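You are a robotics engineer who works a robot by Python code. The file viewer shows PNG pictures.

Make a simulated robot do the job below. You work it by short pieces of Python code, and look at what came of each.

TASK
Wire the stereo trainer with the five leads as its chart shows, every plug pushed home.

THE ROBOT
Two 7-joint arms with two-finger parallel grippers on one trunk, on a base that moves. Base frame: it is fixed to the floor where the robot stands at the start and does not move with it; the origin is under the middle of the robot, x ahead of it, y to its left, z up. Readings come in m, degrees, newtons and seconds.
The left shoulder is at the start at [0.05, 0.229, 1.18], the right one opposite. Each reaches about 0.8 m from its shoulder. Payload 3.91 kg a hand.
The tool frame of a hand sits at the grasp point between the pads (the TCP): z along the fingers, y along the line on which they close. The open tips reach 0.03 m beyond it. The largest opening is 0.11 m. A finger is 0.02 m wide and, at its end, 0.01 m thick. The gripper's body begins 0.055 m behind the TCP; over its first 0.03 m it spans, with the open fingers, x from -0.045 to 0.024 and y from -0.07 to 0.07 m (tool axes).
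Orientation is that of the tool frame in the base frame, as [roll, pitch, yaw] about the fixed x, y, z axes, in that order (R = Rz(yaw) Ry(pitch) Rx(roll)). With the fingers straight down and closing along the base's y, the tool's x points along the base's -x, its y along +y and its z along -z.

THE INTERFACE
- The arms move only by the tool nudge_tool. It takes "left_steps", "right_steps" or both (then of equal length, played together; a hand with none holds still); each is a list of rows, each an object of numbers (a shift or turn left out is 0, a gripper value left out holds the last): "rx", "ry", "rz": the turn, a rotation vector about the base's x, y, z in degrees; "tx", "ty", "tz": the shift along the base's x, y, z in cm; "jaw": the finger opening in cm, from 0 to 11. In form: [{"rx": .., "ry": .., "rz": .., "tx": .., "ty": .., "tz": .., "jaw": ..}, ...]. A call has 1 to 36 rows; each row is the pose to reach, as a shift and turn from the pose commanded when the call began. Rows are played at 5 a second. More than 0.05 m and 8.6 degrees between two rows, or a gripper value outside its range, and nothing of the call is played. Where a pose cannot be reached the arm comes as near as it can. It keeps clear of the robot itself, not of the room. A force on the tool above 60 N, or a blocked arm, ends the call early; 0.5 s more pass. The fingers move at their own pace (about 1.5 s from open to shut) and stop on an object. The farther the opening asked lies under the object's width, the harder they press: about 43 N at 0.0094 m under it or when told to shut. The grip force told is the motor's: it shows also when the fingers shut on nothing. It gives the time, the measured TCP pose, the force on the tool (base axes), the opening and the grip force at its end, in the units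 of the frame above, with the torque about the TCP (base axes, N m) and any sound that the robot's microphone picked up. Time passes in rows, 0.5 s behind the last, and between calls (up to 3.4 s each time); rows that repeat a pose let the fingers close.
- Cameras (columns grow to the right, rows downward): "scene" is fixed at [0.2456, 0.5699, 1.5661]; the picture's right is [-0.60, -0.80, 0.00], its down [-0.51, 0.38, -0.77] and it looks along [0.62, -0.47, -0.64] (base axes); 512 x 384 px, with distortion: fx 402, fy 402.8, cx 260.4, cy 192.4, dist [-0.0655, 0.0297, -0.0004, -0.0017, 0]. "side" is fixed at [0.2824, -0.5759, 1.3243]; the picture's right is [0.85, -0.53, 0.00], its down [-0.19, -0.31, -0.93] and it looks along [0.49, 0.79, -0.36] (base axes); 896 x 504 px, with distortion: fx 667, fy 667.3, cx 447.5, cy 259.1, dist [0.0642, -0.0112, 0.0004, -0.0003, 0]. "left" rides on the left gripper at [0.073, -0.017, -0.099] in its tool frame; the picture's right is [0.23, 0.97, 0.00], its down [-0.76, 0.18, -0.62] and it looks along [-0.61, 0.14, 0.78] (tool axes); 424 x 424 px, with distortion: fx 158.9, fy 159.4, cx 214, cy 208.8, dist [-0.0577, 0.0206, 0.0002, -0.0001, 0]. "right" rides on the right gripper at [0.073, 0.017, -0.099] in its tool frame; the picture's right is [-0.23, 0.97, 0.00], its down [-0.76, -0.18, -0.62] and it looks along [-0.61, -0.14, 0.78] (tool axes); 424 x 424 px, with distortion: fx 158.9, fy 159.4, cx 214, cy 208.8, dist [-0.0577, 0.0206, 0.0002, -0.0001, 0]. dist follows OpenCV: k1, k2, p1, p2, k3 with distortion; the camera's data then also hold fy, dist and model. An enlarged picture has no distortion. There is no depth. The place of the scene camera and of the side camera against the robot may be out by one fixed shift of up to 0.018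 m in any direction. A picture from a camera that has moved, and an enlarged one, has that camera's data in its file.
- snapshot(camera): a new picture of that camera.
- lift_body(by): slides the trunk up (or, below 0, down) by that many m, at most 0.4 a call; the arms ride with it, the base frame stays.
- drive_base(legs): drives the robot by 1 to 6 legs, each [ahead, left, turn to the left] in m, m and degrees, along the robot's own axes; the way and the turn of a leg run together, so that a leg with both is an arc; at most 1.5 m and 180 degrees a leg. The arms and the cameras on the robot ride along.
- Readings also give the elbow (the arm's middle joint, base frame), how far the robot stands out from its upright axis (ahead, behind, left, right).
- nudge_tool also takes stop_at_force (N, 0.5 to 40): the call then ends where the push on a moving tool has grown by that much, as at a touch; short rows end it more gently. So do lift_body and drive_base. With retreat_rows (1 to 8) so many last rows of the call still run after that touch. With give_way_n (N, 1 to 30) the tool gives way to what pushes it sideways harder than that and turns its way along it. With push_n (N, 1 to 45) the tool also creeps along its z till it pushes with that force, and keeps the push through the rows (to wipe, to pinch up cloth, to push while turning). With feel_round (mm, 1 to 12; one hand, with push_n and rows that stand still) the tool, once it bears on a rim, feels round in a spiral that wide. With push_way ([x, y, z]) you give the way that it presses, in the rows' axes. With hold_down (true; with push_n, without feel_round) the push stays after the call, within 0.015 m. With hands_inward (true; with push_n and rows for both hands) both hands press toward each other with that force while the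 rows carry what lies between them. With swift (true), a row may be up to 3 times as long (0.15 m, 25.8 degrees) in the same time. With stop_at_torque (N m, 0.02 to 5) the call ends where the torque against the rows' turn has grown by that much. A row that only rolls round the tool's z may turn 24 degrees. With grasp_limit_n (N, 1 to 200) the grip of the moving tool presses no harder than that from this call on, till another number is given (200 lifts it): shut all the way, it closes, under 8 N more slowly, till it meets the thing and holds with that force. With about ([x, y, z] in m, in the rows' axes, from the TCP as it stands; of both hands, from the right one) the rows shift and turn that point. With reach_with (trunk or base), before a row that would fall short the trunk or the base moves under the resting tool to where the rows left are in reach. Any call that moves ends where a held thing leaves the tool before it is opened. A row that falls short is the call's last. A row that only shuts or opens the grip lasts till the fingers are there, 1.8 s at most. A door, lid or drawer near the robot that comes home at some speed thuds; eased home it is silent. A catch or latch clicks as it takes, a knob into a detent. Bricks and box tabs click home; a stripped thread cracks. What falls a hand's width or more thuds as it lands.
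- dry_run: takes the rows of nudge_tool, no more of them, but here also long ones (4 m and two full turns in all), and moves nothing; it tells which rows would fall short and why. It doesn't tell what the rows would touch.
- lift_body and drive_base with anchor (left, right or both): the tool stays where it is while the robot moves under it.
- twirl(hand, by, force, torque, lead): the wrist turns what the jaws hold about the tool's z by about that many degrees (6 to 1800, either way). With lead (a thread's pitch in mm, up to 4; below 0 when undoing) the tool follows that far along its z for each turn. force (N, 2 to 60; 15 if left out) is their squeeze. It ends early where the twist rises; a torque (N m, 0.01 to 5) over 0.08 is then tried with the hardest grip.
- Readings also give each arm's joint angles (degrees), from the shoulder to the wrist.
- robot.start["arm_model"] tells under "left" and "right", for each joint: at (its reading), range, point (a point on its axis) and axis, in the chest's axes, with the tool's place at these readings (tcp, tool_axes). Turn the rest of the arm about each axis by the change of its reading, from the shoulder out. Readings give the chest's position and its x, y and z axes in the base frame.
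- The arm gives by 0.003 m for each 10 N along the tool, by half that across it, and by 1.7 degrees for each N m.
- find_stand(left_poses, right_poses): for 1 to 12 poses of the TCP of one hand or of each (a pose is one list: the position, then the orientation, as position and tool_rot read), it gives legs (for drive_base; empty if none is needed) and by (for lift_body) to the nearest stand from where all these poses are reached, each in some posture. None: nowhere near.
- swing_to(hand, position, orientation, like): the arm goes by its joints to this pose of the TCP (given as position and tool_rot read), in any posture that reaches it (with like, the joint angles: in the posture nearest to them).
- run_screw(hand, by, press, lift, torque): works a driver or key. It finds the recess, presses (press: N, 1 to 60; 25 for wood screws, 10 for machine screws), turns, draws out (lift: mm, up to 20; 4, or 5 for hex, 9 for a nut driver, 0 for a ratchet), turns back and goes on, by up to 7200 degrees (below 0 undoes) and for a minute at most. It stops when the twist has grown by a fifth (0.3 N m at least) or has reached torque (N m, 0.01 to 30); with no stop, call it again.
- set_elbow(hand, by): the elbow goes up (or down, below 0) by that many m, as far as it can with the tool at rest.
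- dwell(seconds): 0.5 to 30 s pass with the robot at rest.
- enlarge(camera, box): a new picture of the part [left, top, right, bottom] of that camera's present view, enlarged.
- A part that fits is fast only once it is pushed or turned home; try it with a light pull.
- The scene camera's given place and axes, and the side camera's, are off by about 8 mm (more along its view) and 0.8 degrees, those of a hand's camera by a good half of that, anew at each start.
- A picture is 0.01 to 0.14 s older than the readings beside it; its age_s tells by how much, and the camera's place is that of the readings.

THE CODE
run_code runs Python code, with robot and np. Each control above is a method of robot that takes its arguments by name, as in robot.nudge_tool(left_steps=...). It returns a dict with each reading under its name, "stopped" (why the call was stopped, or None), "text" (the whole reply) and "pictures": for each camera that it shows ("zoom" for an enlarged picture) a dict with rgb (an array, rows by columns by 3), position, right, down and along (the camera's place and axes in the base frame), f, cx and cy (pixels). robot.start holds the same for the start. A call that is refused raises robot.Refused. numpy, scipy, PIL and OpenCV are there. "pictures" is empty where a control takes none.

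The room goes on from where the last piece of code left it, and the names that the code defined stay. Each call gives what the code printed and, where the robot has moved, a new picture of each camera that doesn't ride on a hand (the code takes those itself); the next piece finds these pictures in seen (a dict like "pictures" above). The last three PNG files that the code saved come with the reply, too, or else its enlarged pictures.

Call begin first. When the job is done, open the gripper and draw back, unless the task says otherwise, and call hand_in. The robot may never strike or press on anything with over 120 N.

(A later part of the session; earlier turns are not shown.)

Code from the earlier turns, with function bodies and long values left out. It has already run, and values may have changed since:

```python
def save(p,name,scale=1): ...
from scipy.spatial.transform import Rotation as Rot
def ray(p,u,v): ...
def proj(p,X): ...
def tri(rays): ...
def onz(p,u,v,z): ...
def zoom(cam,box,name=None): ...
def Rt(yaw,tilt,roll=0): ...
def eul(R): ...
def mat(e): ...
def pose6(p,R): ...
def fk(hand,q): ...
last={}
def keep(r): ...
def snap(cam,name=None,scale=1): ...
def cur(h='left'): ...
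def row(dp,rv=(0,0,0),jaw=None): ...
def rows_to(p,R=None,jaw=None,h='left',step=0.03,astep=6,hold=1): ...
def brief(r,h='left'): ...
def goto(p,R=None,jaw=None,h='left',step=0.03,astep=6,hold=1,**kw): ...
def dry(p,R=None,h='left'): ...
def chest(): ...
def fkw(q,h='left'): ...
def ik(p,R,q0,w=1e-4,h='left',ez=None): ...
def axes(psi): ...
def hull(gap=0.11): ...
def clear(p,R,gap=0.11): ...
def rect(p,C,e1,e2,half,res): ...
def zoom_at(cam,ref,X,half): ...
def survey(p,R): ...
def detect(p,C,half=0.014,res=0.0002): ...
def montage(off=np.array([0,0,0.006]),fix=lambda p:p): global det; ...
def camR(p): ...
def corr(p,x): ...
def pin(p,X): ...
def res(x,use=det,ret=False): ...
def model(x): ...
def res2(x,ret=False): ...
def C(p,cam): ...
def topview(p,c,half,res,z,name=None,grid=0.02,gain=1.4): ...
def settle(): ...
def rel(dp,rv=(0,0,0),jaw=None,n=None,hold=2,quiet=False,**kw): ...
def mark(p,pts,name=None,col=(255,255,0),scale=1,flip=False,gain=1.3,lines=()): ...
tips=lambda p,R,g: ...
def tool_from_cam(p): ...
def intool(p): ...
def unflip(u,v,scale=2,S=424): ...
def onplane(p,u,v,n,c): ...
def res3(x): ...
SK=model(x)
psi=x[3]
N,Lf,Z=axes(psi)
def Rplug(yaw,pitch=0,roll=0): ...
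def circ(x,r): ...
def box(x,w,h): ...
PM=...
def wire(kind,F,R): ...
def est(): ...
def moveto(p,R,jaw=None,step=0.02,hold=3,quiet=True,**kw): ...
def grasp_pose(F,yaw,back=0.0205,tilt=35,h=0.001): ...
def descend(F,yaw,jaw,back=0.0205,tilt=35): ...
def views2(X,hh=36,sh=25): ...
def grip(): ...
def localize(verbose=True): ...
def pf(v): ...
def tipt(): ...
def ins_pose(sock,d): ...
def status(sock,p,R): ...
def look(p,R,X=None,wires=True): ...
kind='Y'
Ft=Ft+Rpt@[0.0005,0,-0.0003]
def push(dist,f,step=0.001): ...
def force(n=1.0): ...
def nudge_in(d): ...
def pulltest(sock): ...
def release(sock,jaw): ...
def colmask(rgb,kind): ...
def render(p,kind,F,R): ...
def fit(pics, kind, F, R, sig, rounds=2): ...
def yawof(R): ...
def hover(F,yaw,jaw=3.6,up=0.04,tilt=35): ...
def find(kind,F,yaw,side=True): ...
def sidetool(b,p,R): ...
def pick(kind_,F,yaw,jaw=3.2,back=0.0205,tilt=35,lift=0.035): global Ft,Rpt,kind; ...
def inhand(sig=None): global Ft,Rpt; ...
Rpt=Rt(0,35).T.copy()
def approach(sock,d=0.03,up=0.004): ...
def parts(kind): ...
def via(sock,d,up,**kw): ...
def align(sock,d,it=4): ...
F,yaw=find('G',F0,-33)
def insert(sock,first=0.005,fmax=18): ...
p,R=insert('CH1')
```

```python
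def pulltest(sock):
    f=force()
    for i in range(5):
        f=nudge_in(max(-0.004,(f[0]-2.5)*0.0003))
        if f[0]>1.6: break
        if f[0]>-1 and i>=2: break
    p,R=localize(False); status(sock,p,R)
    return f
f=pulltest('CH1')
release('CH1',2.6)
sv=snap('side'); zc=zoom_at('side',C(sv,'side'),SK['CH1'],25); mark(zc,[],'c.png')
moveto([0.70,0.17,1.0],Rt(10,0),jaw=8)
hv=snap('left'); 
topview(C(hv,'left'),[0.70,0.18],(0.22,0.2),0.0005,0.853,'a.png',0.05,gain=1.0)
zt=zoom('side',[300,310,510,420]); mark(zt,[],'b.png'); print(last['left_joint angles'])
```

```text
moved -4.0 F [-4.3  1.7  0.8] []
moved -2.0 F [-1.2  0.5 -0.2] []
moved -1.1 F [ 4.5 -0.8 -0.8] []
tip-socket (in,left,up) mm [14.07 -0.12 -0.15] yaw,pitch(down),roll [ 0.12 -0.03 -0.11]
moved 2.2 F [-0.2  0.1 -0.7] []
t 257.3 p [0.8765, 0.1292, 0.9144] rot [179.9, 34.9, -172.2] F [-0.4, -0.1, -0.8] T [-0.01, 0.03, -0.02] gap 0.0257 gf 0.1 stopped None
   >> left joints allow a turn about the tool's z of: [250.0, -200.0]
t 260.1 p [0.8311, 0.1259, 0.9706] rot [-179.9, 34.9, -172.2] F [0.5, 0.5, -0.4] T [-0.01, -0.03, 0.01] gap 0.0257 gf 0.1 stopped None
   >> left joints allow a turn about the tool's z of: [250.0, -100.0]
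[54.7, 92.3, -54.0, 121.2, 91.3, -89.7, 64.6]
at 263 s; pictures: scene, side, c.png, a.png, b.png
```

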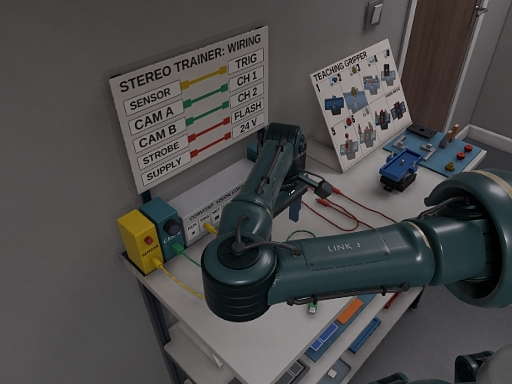

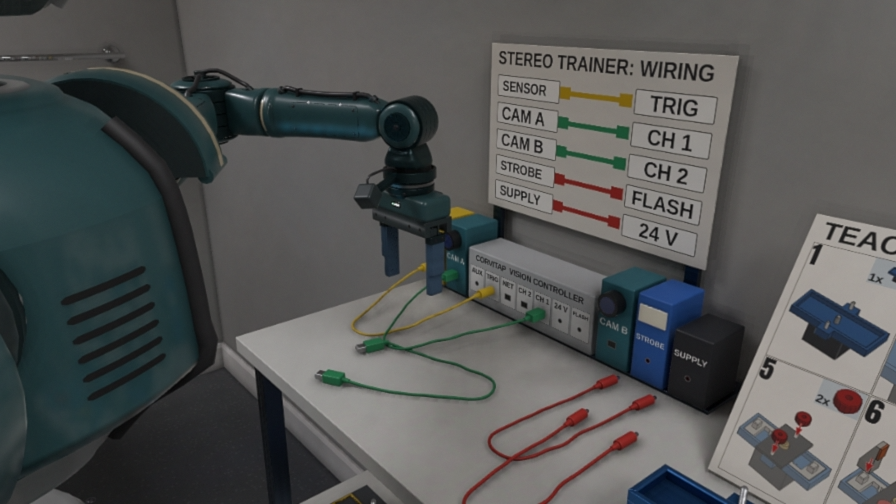

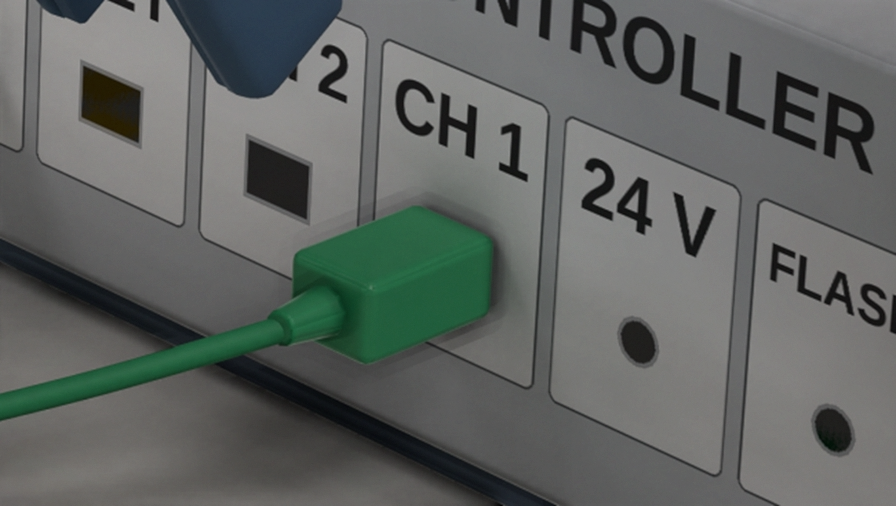

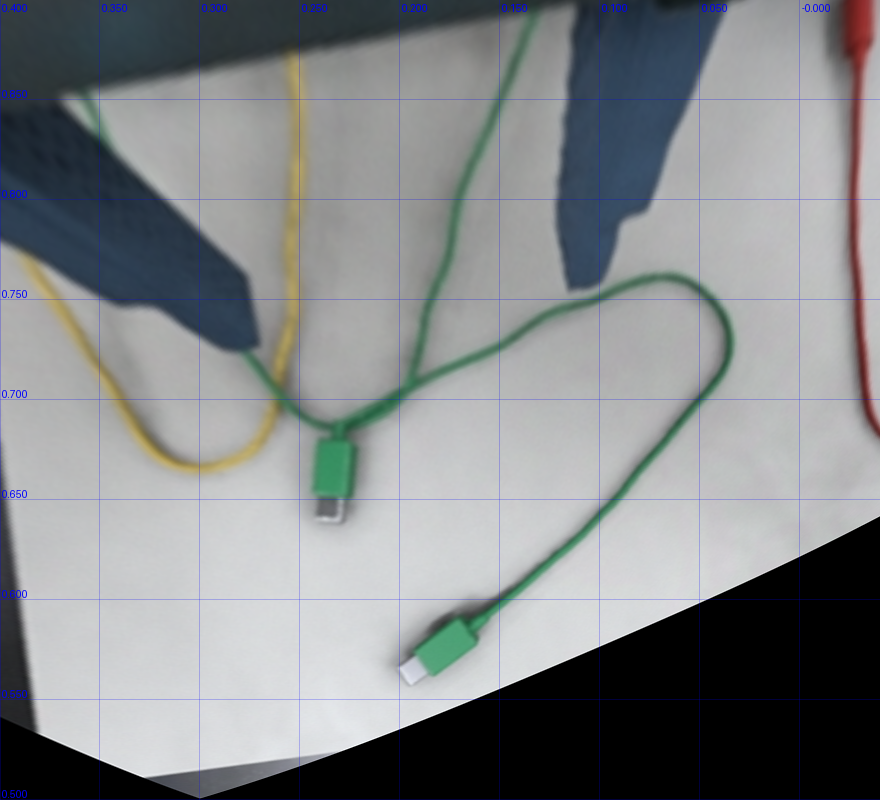

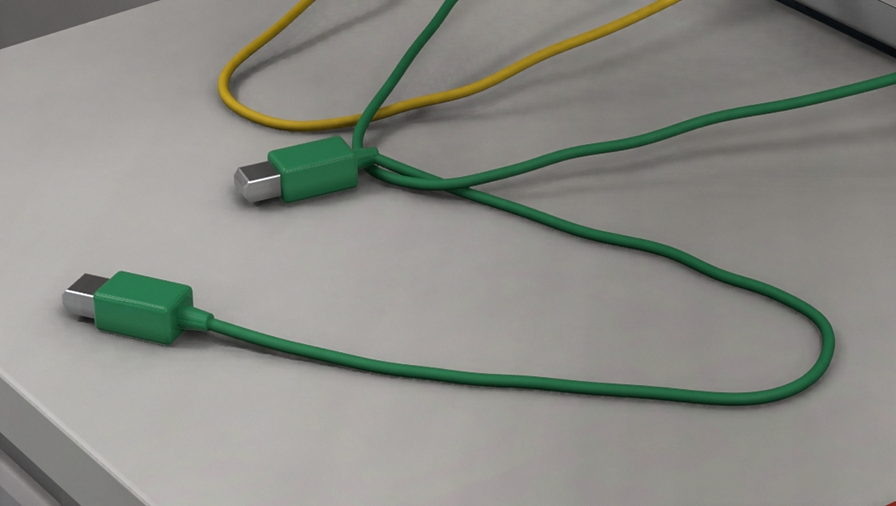

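```python
q0=np.array(last['left_joint angles'])
for nm,F_,yw in [('G3',np.array([0.652,0.233,0.857]),176),('G4',np.array([0.569,0.188,0.857]),126)]:
    for tilt in (10,20,28,35):
        pg,R=grasp_pose(F_,yw,tilt=tilt)
        for up in (0,0.06):
            q,e,el=ik(pg+[0,0,up],R,np.array([30,105,-50,120,80,-80,-90.]))
            print(nm,tilt,up,np.round(q),round(e,4),np.round(el,2))
```

```text
G3 10 0 [  12.   99.  -42.  114.   93.  -68. -142.] 0.0 [0.5  0.4  1.22]
G3 10 0.06 [  23.  104.  -43.  117.  100.  -74. -143.] 0.0 [0.49 0.4  1.25]
G3 20 0 [  25.   89.  -47.  105.   96.  -85. -145.] 0.0 [0.52 0.4  1.17]
G3 20 0.06 [  -1.  101.  -19.  108.  106.  -84. -146.] 0.0 [0.51 0.39 1.24]
G3 28 0 [  51.   84.  -73.   97.   99.  -93. -148.] 0.0 [0.54 0.38 1.16]
G3 28 0.06 [  55.   88.  -68.  101.  102. -101. -146.] 0.0 [0.52 0.39 1.17]
G3 35 0 [  61.   80.  -84.   90.  103.  -98. -150.] 0.0 [0.55 0.37 1.15]
G3 35 0.06 [  71.   84.  -85.   95.  105. -106. -147.] 0.0 [0.54 0.38 1.17]
G4 10 0 [ -22.  109.  -17.  138.   76.  -59. -157.] 0.0 [0.54 0.37 1.27]
G4 10 0.06 [   4.  111.  -29.  142.   88.  -68. -163.] 0.0 [0.5  0.39 1.29]
G4 20 0 [  50.   86.  -77.  133.   76.  -91. -160.] 0.0 [0.53 0.39 1.16]
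G4 20 0.06 [  42.   89.  -57.  137.   85.  -99. -160.] 0.0 [0.52 0.4  1.18]
G4 28 0 [  67.   79.  -95.  128.   80.  -97. -157.] 0.0 [0.56 0.37 1.15]
G4 28 0.06 [  77.   83.  -93.  133.   88. -105. -157.] 0.0 [0.55 0.38 1.17]
G4 35 0 [  75.   74. -105.  124.   84. -101. -156.] 0.0 [0.58 0.35 1.15]
G4 35 0.06 [  87.   77. -106.  129.   92. -108. -155.] 0.0 [0.57 0.36 1.17]
at 263 s; pictures: none, as the robot has not moved
```

```python
moveto([0.70,0.17,1.07],Rt(10,0),jaw=4)
F0=np.array([0.652,0.233,0.8565])
pg,R=grasp_pose(F0,176,back=0.022,tilt=20); pg=pg+[0,0,0.15]
q,e,el=ik(pg,R,np.array([20,105,-35,110,-75,85,35.])); print(np.round(q),e,el)
try:
    r=keep(robot.swing_to(hand='left',position=[float(a) for a in pg],orientation=eul(R),like=[float(a) for a in q])); brief(r); print(r['left_joint angles'],r['left_elbow'])
except robot.Refused as e: print('refused',e)
```

```text
[  1. 118. -19. 109. -57.  84.  27.] 3.7202200792062666e-06 [0.4995 0.3665 1.3263]
t 270.4 p [0.6754, 0.2315, 1.0318] rot [179.6, 19.9, -4.4] F [-0.1, -0.8, 0.5] T [0.03, -0.01, 0.01] gap 0.0399 gf 0.1 stopped None
[1.3, 118.5, -18.7, 108.9, -56.4, 83.9, 27.1] [0.4995, 0.3695, 1.3247]
at 270 s; pictures: scene, side
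```

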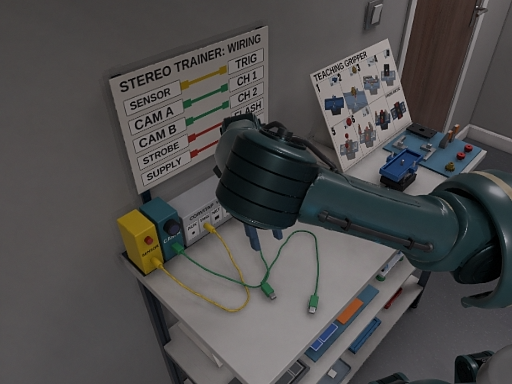

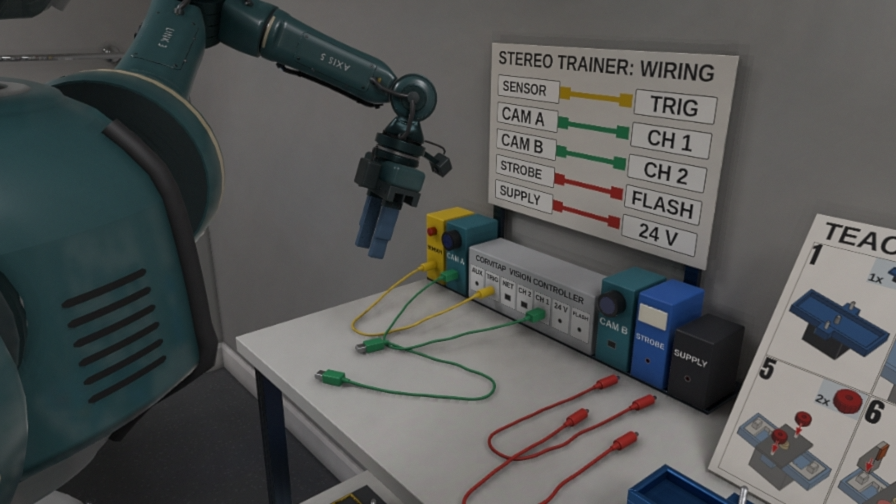

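```python
hover(F0,176,jaw=4,tilt=28)
print(last['left_joint angles'],last['left_elbow'])
F,yaw=find('G',F0,176)
```

```text
[-32.8, 109.9, 0.2, 100.5, -62.0, 78.9, 27.5] [0.5587, 0.3583, 1.2598]
fit cost 190.6 shift [0.23 1.9  0.89] turn [ 0.    0.   -1.53]
F [0.6517 0.2315 0.8574] yaw 174.46968473143778
at 273 s; pictures: scene, side, a.png, b.png
```

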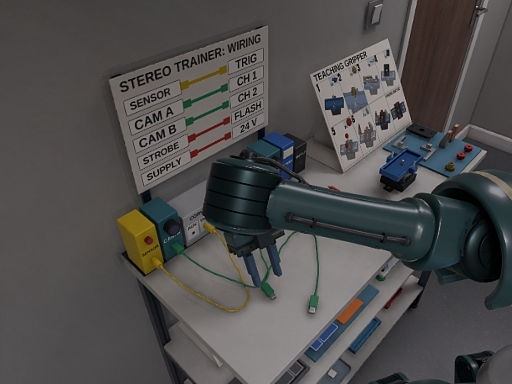

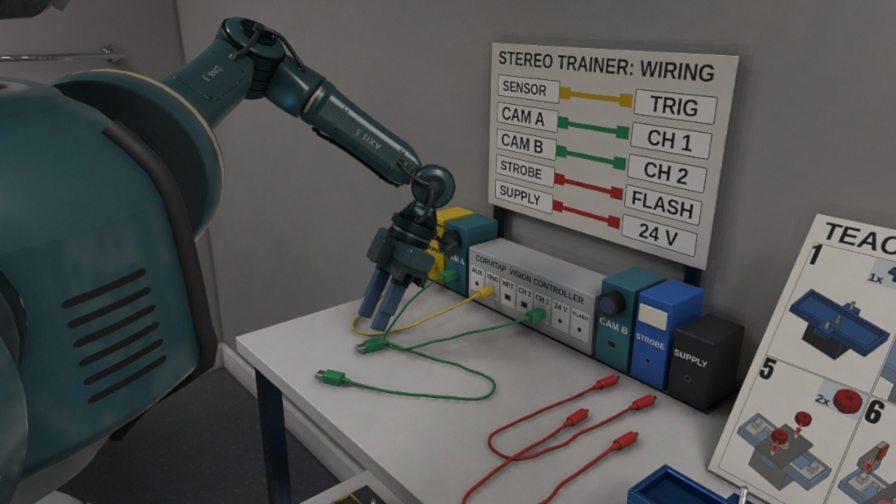

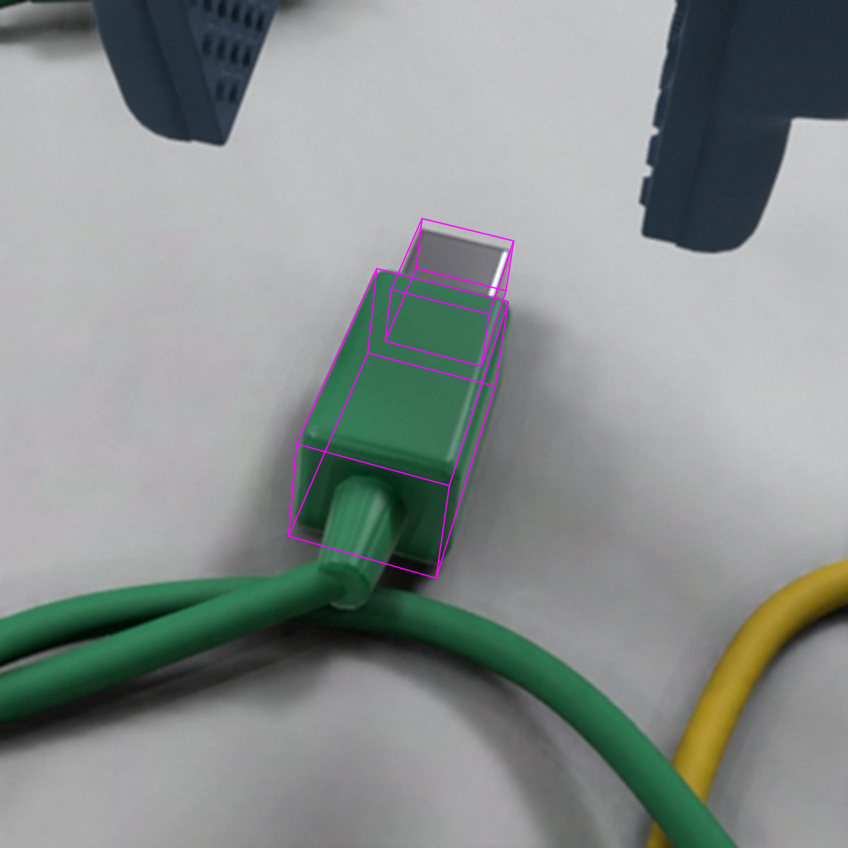

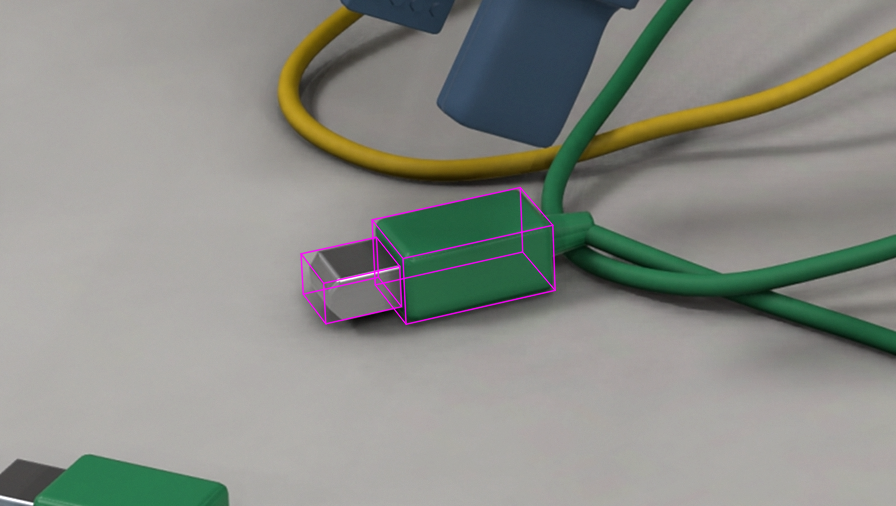

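```python
pick('G',F,174.5,jaw=3.0,back=0.0212,tilt=28,lift=0.03)
def inhand(sig=None,loc=True):
    global Ft,Rpt
    p,R=localize() if loc else est()[:2]
    a,b=views2(p+R@Ft); a=intool(a); b=sidetool(C(b,'side'),p,R)
    Ft,Rpt=fit([a,b],kind,Ft,Rpt,sig or [.001,.0002,.001,0,3,0.5])
    print('Ft',Ft,'tilt',np.round(np.degrees(np.arctan2(Rpt[2,0],-Rpt[0,0])),2),'finger front behind face mm',np.round((Ft-[-.01,0,.03])@Rpt[:,0]*1000,1))
    mark(a,[],'a.png',scale=2,flip=True,lines=wire(kind,Ft,Rpt)); mark(b,[],'b.png',lines=wire(kind,Ft,Rpt))
inhand([.001,.0002,.001,0,3,0],loc=False)
```

```text
err [-0.0757  0.653   0.6897]
t 279.7 p [0.6783, 0.2288, 0.8808] rot [-179.9, 27.8, -5.5] F [0.5, -0.1, 0.4] T [0.01, -0.04, 0.01] gap 0.0303 gf 0.0 stopped stopped in row 7 (left hand): the force on the tool changed by as much as was asked; the commanded pose now lies on the row's line, as far along as the tool got
   >> left joints allow a turn about the tool's z of: [200.0, -180.0]
   >> stopped in row 7 (left hand): the force on the tool changed by as much as was asked; the commanded pose now lies on the row's line, as far along as the tool got
corner [0.6736 0.2294 0.8521] want [0.6729 0.2295 0.851 ]
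fit cost 89.7 shift [-0.62 -0.49 -0.41] turn [0.   0.   0.06]
off centre mm -0.49
t 282.4 p [0.6776, 0.2293, 0.883] rot [-179.6, 28.0, -5.3] F [0.8, 0.4, 0.4] T [0.0, 0.02, 0.02] gap 0.0159 gf 43.0 stopped None
   >> left joints allow a turn about the tool's z of: [200.0, -180.0]
fit cost 225.3 shift [-0.26  0.15 -0.27] turn [0.   1.03 0.  ]
Ft [-0.011   0.0001  0.0353] tilt 29.03 finger front behind face mm 3.5
at 285 s; pictures: scene, side, a.png, b.png
```

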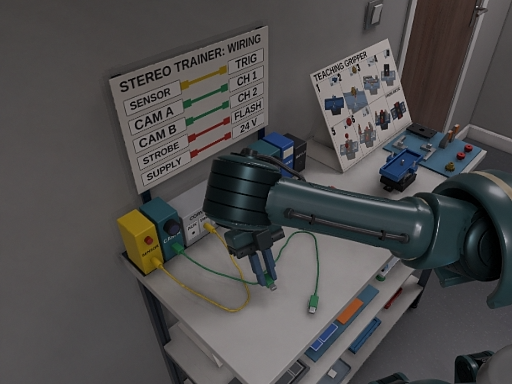

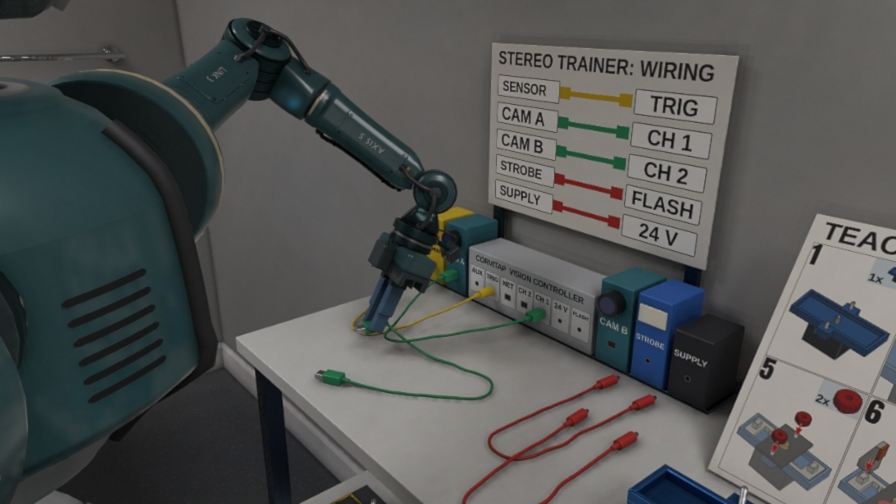

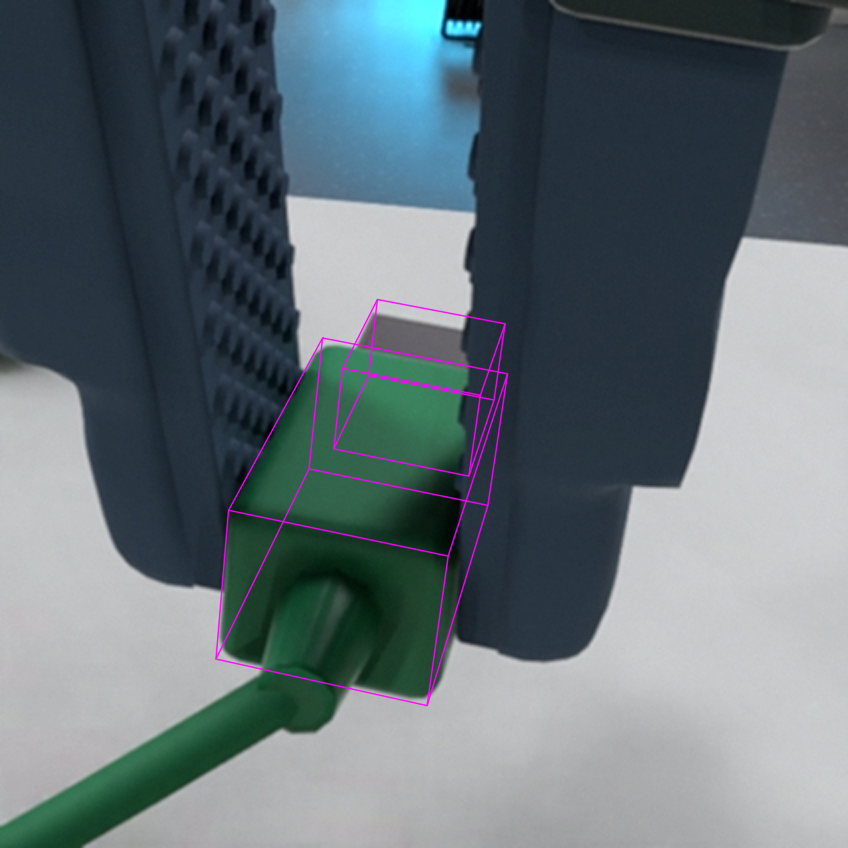

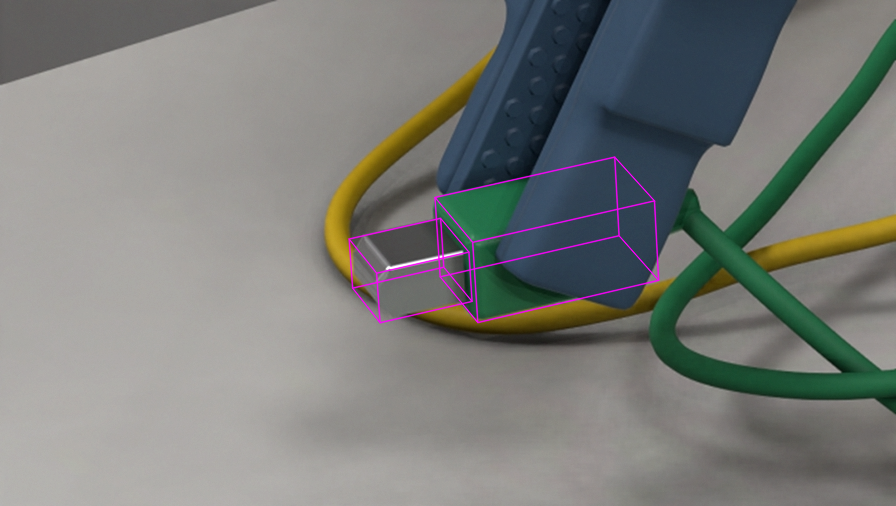

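```python
def turn_rows(dyaw,c1,n):
    p,R,_=est(); ct=Ft-Rpt@[0.03,0,0]; c0=p+R@ct; rows=[]
    for i in range(1,n+1):
        s=i/n; Ri=Rot.from_euler('z',dyaw*s,degrees=True).as_matrix()@R
        ci=c0+(np.array(c1)-c0)*s
        rows.append(row(ci-Ri@ct-p,[0,0,dyaw*s]))
    return rows
rel([0,0,0.012],quiet=True)
rows=turn_rows(psi-174.6,[0.76,0.205,0.915],32)
r=robot.dry_run(left_steps=rows); print(r['text'])
if 'every row' in r['text']:
    r=keep(robot.nudge_tool(left_steps=rows+[rows[-1]]*2,stop_at_force=6)); brief(r); print(r['left_joint angles'],r['left_elbow'])
    inhand([.001,.0002,.001,0,3,0])
```

```text
every row is in reach
t 293.3 p [0.7653, 0.2066, 0.939] rot [-180.0, 28.1, -172.3] F [0.8, 0.3, -0.2] T [0.0, 0.03, 0.03] gap 0.0159 gf 43.0 stopped None
   >> left joints allow a turn about the tool's z of: [140.0, -280.0]
[-15.5, 121.5, -22.4, 123.3, -124.9, 35.2, -84.7] [0.534, 0.3424, 1.3292]
loc ['CH2', '24V', 'FLASH', 'CAMB', 'STROBE'] shift mm [-0.08 -0.05 -0.14] res 0.07
fit cost 144.8 shift [ 0.19 -0.13 -0.28] turn [ 0.   -0.29  0.  ]
Ft [-0.0111  0.      0.0356] tilt 28.74 finger front behind face mm 3.6
at 294 s; pictures: scene, side, a.png, b.png
```

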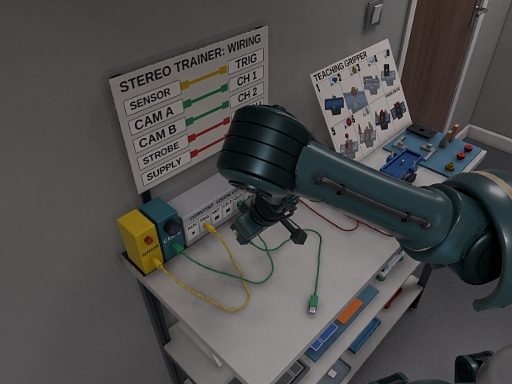

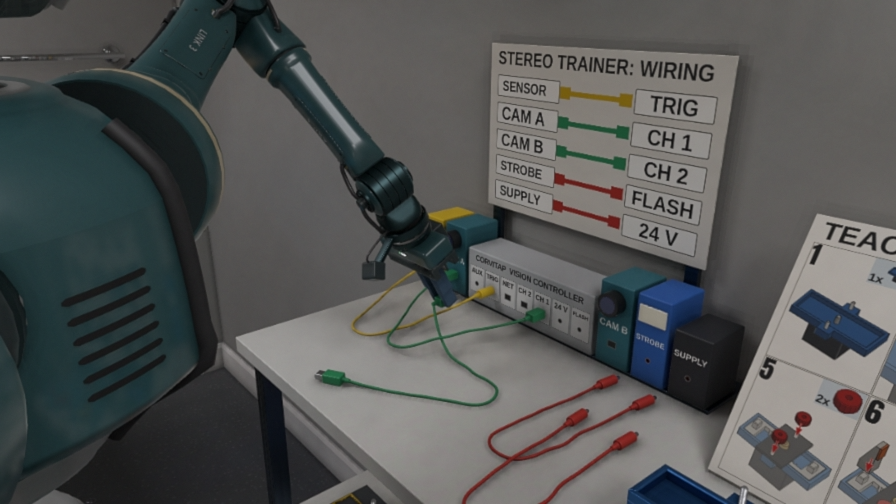

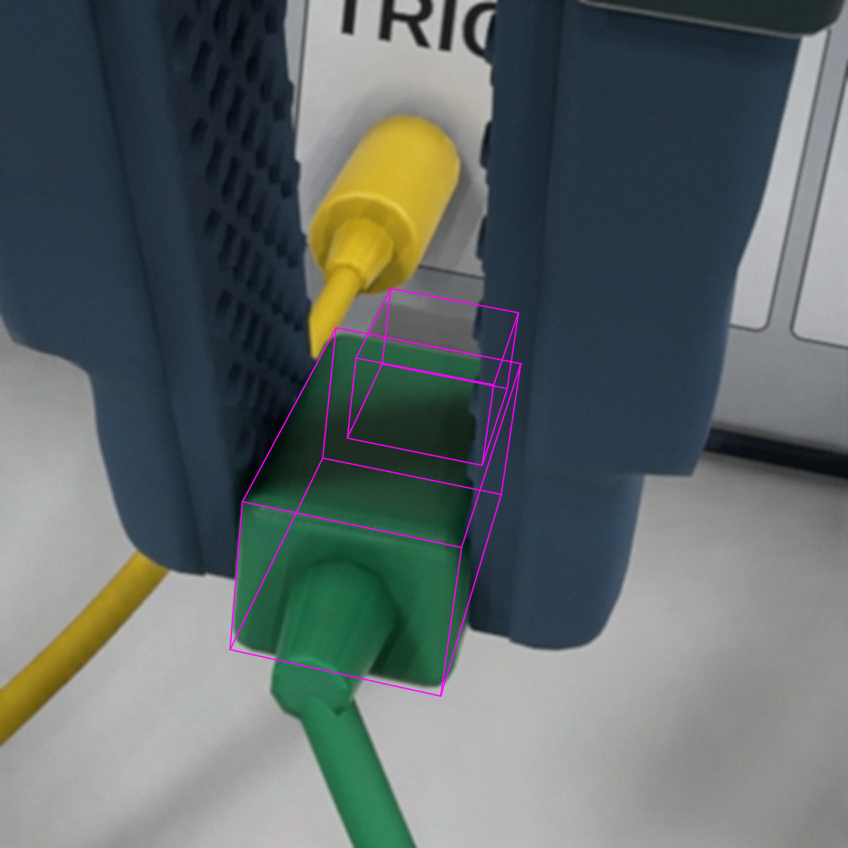

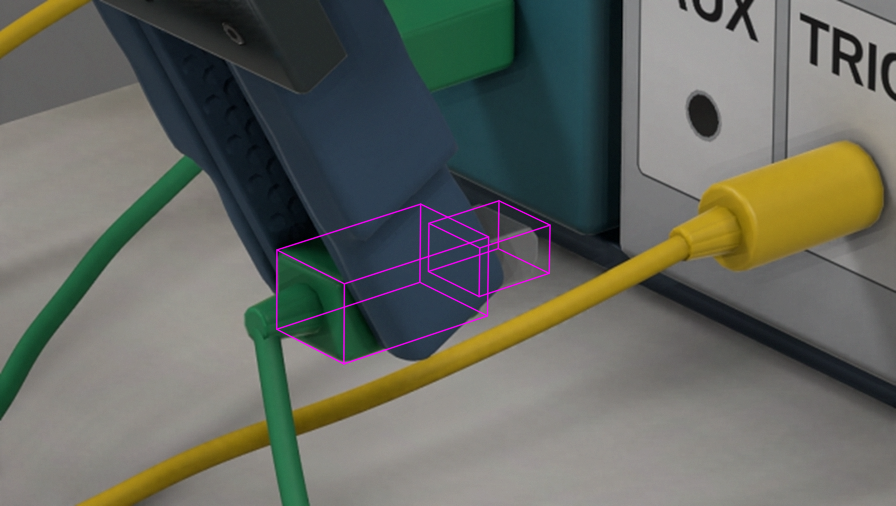

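```python
via('CH2',0.014,0.022)
via('CH2',0.010,0.003)
p,R=align('CH2',0.004,it=2)
a,b=look(p,R); print(last['left_joint angles'])
```

```text
loc ['24V', 'FLASH', 'AUX', 'CAMB'] shift mm [ 0.55 -0.1  -0.35] res 0.08
tip-socket (in,left,up) mm [-8.74 -0.41  2.31] yaw,pitch(down),roll [-0.18 -0.08  0.17]
loc ['24V', 'FLASH', 'AUX', 'CAMB'] shift mm [ 0.48 -0.3   0.28] res 0.06
tip-socket (in,left,up) mm [-3.99 -0.78  0.1 ] yaw,pitch(down),roll [-0.18 -0.11  0.15]
loc ['24V', 'FLASH', 'AUX', 'CAMB'] shift mm [0.78 0.69 0.43] res 0.04
tip-socket (in,left,up) mm [-4.77 -0.02  0.1 ] yaw,pitch(down),roll [-0.19 -0.05  0.15]
[-45.1, 127.7, 3.8, 103.4, -113.2, 31.6, -89.1]
at 305 s; pictures: scene, side, a.png, b.png
```

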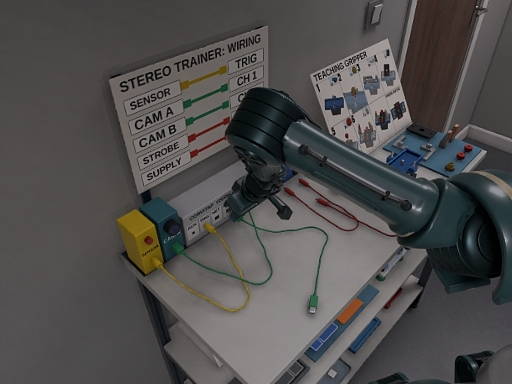

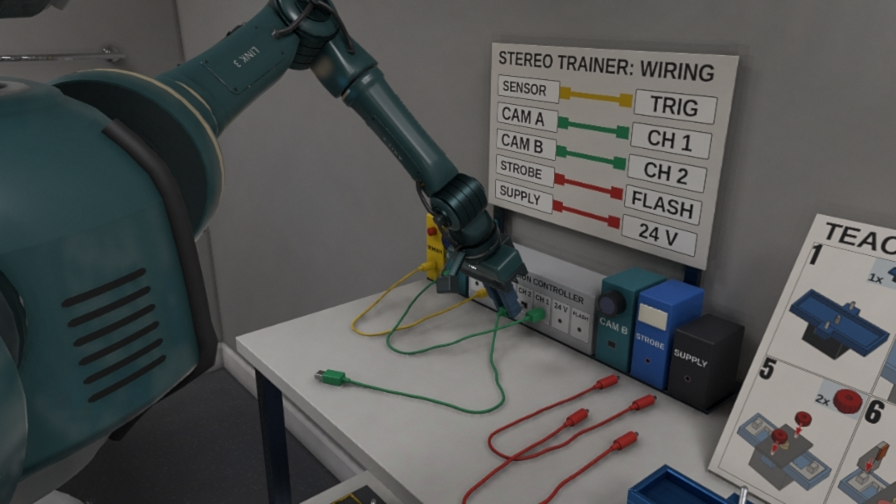

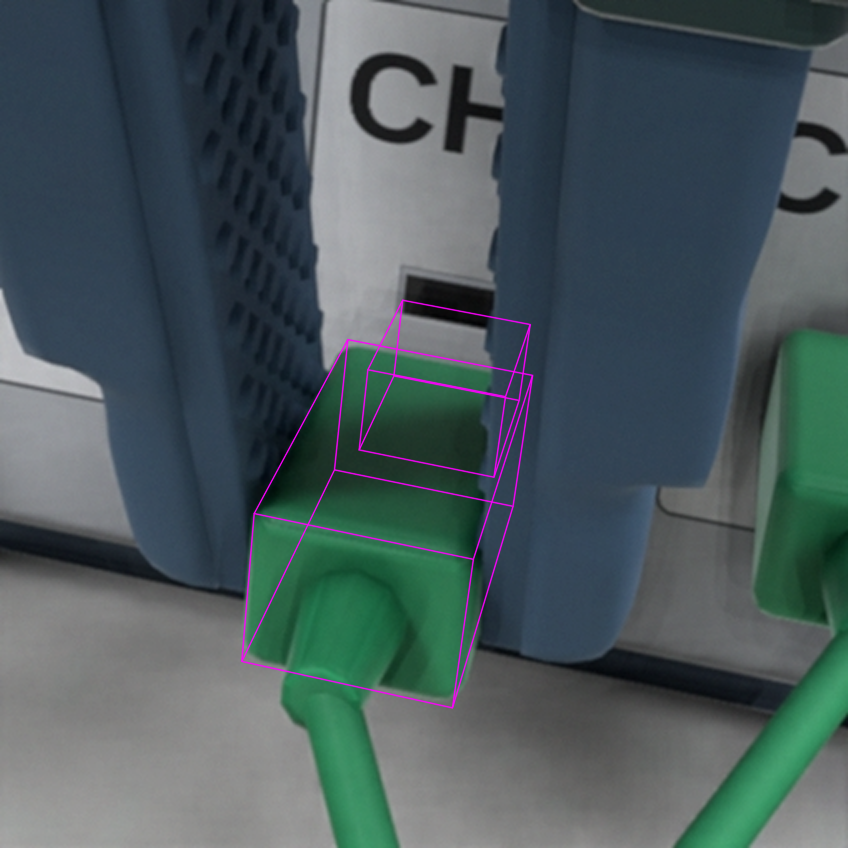

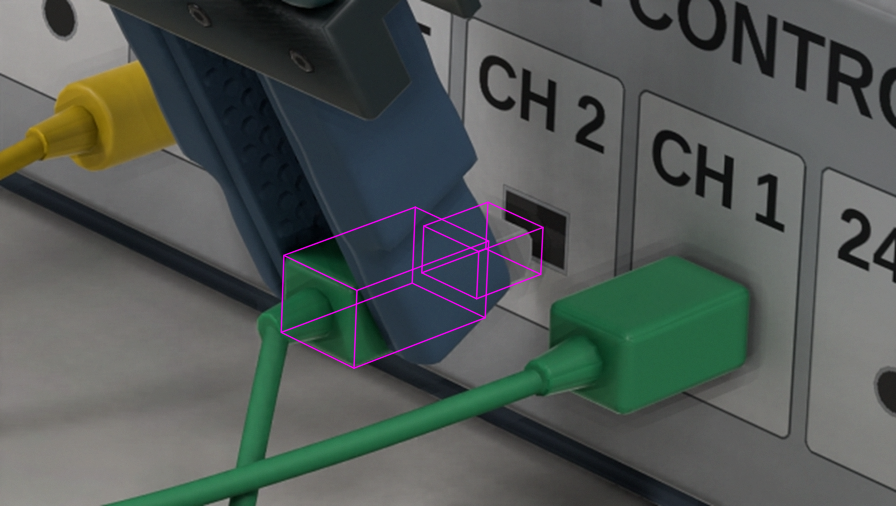

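```python
p,R=insert('CH2')
a,b=look(p,R)
```

```text
entry None [] F [-2.6365 -0.8597  0.2   ]
tip-socket (in,left,up) mm [ 4.29  0.43 -0.34] yaw,pitch(down),roll [0.19 0.1  0.02]
push 0.01371 18 | None | F [-8.8679 -1.4426 -1.1   ] [-9.76   -1.3238 -2.2   ] T [-0.09, 0.25, -0.05] ['heard: snap'] []
tip-socket (in,left,up) mm [14.02  0.22 -0.4 ] yaw,pitch(down),roll [0.13 0.68 0.07]
at 313 s; pictures: scene, side, a.png, b.png
```

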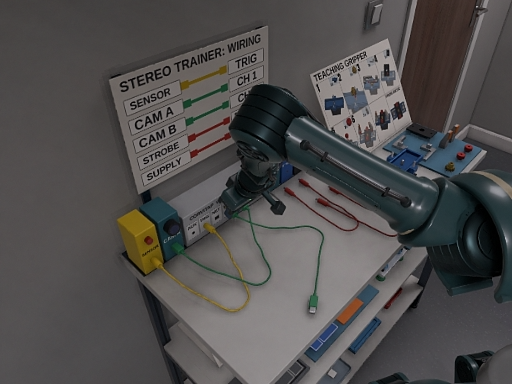

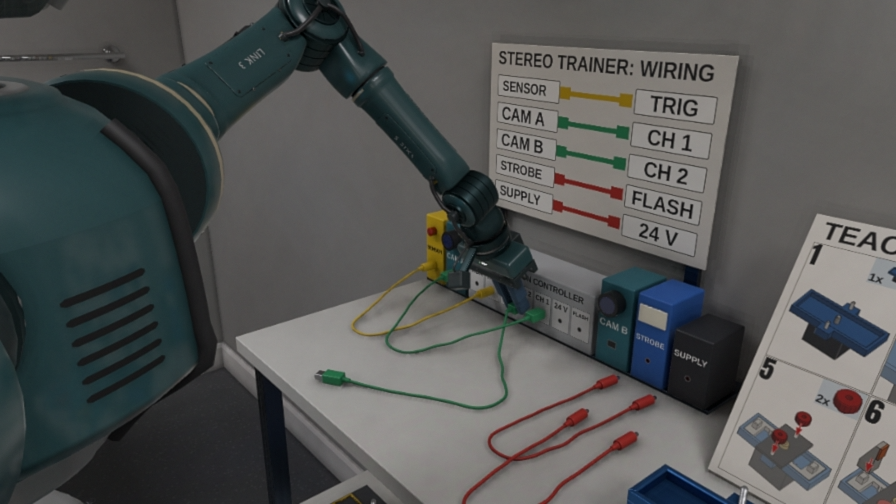

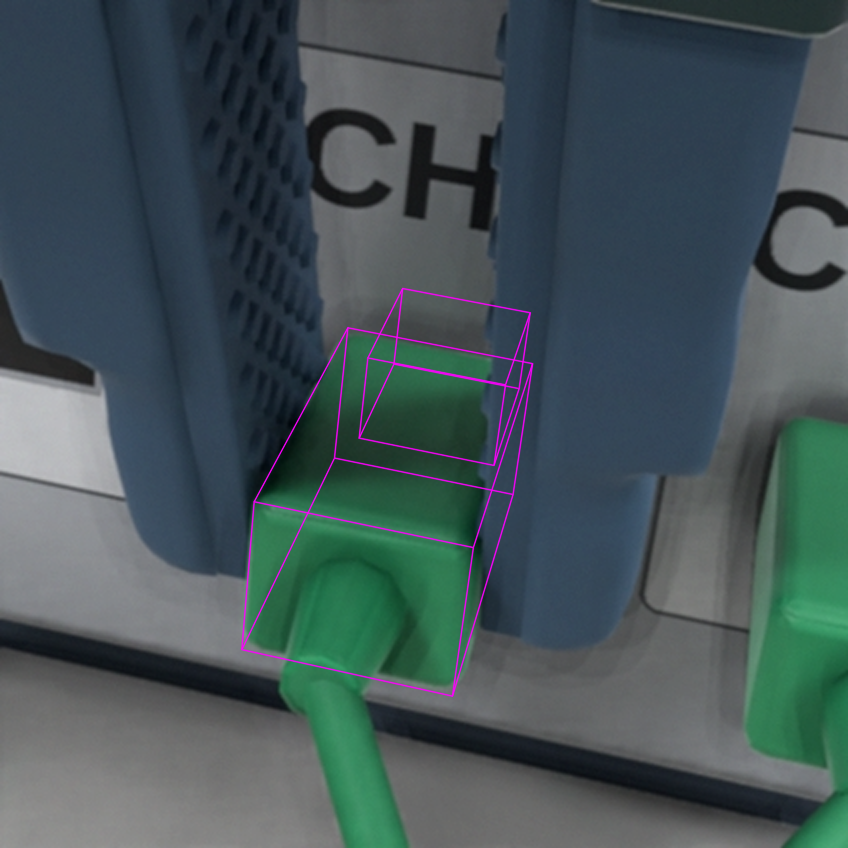

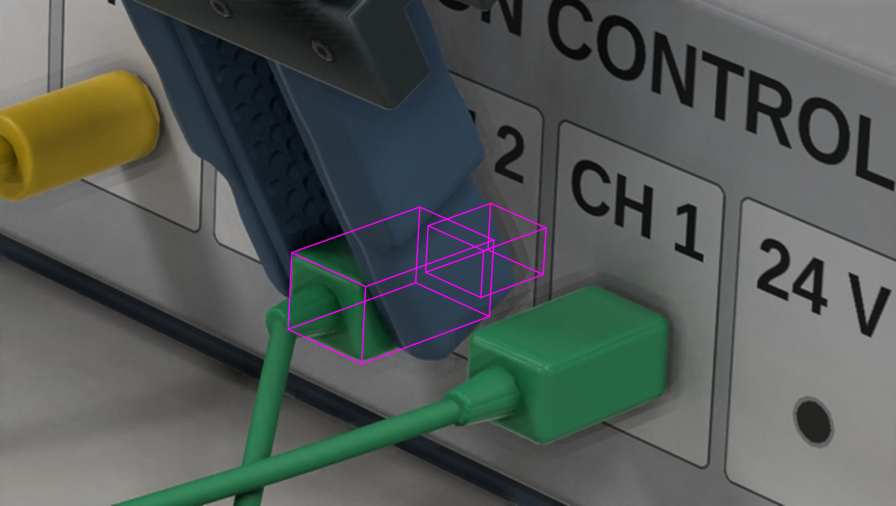

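```python
f=pulltest('CH2')
release('CH2',2.3)
sv=snap('side'); zc=zoom_at('side',C(sv,'side'),SK['CH2'],25); mark(zc,[],'c.png')
F0=np.array([0.812,-0.066,0.856])
pg,R=grasp_pose(F0,15); print(dry(pg+[0,0,0.07],R)['stopped'])
hover(F0,15,jaw=3.4,up=0.08); hover(F0,15,jaw=3.4); print(last['left_joint angles'],last['left_elbow'])
F,yaw=find('R',F0,15)
```

```text
moved -3.3 F [-3.5 -2.3 -2.3] []
moved -1.8 F [-2.5 -1.8 -0.3] []
moved -1.5 F [ 1.4 -2.6 -2.1] []
tip-socket (in,left,up) mm [14.12  0.24 -0.31] yaw,pitch(down),roll [0.09 0.07 0.01]
moved 1.2 F [ 1.4 -3.  -2.1] []
t 324.1 p [0.8714, 0.1681, 0.916] rot [180.0, 28.7, -172.3] F [0.9, -0.3, 0.5] T [-0.03, -0.01, -0.03] gap 0.0228 gf 0.0 stopped None
   >> left joints allow a turn about the tool's z of: [90.0, -280.0]
t 326.9 p [0.8291, 0.1629, 0.9767] rot [180.0, 28.7, -172.3] F [-0.1, 0.5, -0.7] T [-0.02, 0.06, -0.03] gap 0.0228 gf 0.1 stopped None
   >> left joints allow a turn about the tool's z of: [90.0, -280.0]
left hand would fall short: row 9 (row 9: joint 1, 2 at its end (1 is at the shoulder); short by 0.014 m and 1.0 degrees; another posture of the arm reaches the last pose; with reach_with the robot looks for a place from which the rows are in reach)
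None
[-66.0, 146.7, 46.8, 109.2, -114.2, 70.2, -59.0] [0.6609, 0.1646, 1.2763]
fit cost 103.1 shift [ 0.53  3.94 -1.5 ] turn [ 0.   0.  -3.7]
F [ 0.8117 -0.0629  0.8545] yaw 11.297055406712333
at 332 s; pictures: scene, side, c.png, a.png, b.png
```

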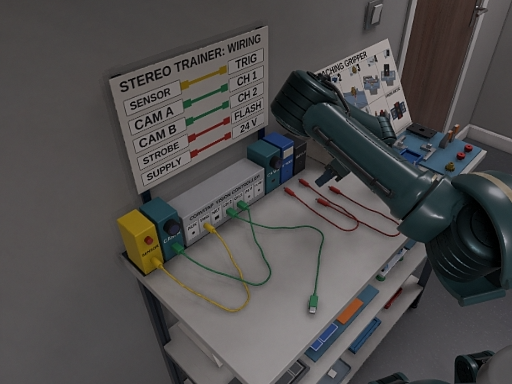

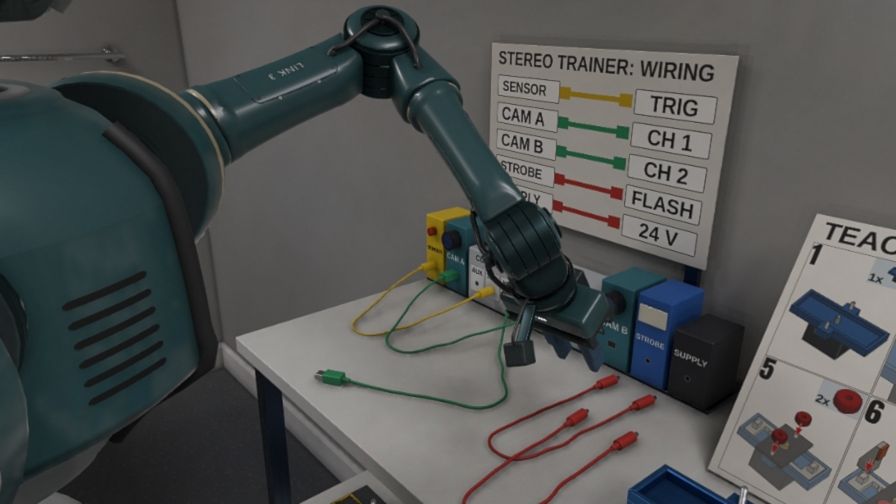

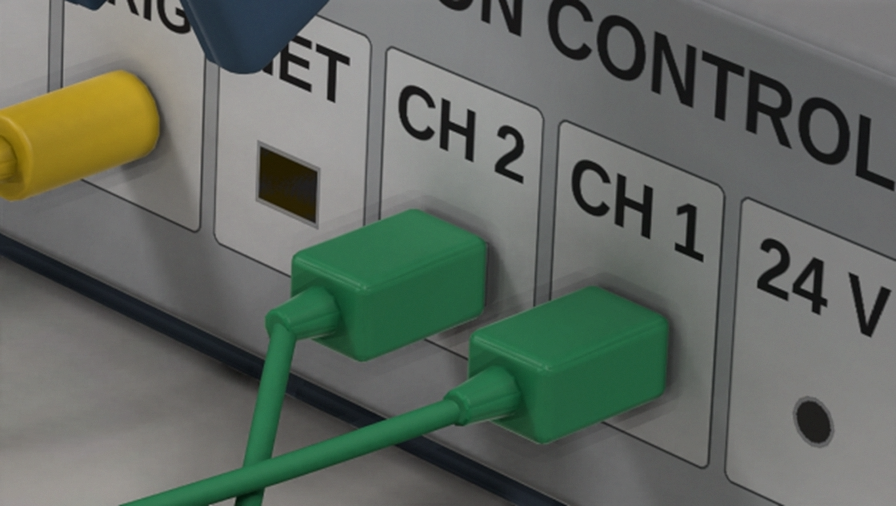

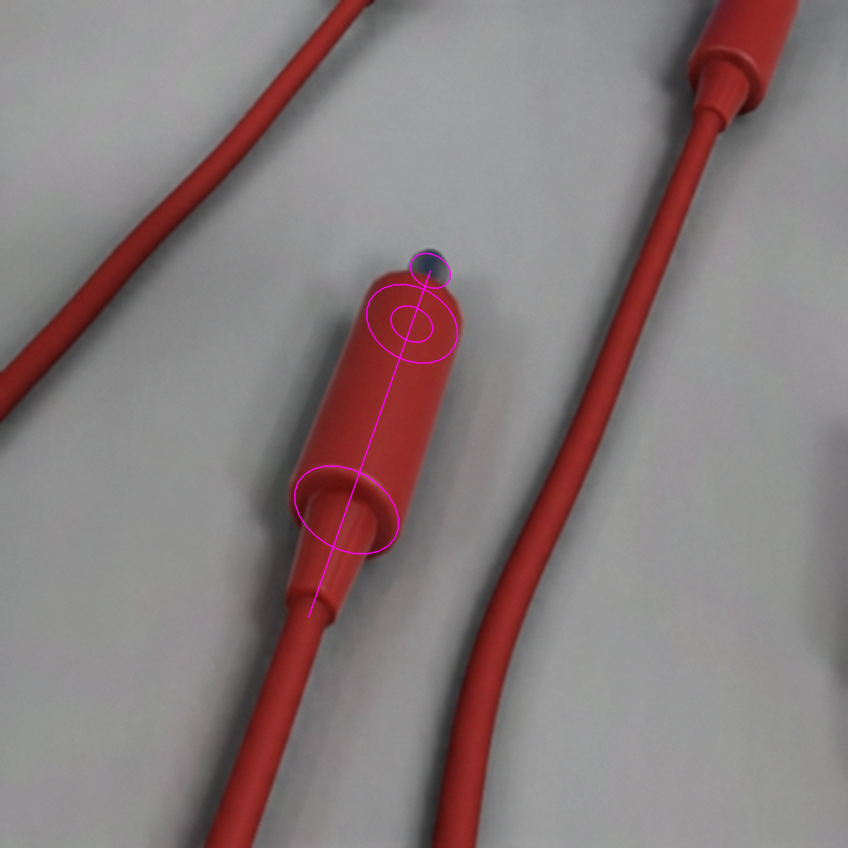

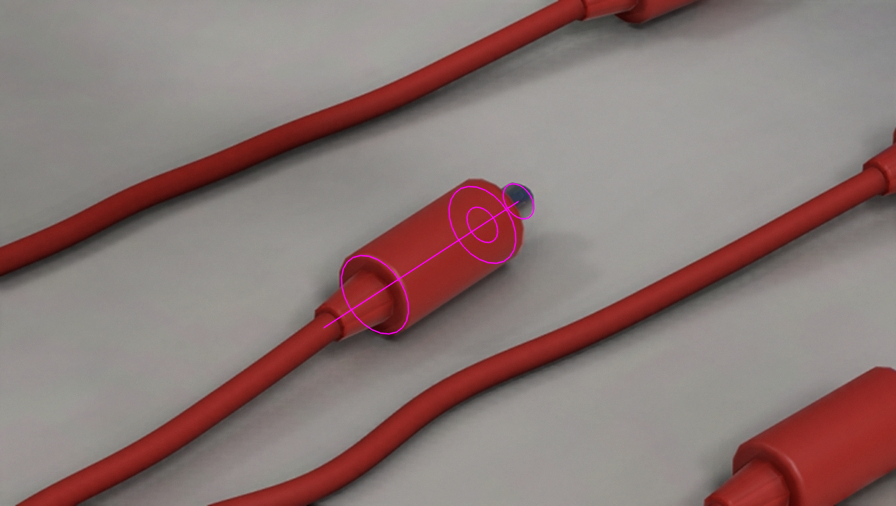

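```python
print(cur()[0],eul(cur()[1]))
PM['R'].update(r=0.00625,L=0.028,pl=0.0095)
F,yaw=find('R',F,yaw)
hv=snap('left'); z_=zoom_at('left',C(hv,'left'),np.array([0.81,-0.08,0.853]),80)
topview(C(z_,'left'),[0.82,-0.085],(0.08,0.1),0.0002,0.852,'c.png',0.01,gain=1.2)
moveto([0.68,0.08,1.08],Rt(10,15),jaw=3)
print(cur()[0],last['left_joint angles'])
p=np.array([0.69,0.05,1.08]);R=Rt(10,10)
q,e,el=ik(p,R,np.array([95,60,-100,120,-100,95,-90.]),ez=1.22);print(np.round(q),e,el)
```

```text
[ 0.7859 -0.0656  0.9572] [-179.7, 34.60000000000001, -165.3]
fit cost 41.3 shift [ 1.79  0.18 -0.09] turn [0.   0.   0.35]
F [ 0.8134 -0.0623  0.8544] yaw 11.650476289540963
[0.6803 0.0809 1.0802] [-31.9, 106.7, 45.4, 132.8, -86.7, 88.8, -91.4]
[109.  71. -94. 126. -86.  98. -90.] 9.76796339631656e-06 [0.5922 0.3341 1.2202]
at 336 s; pictures: scene, side, a.png, b.png, c.png
```

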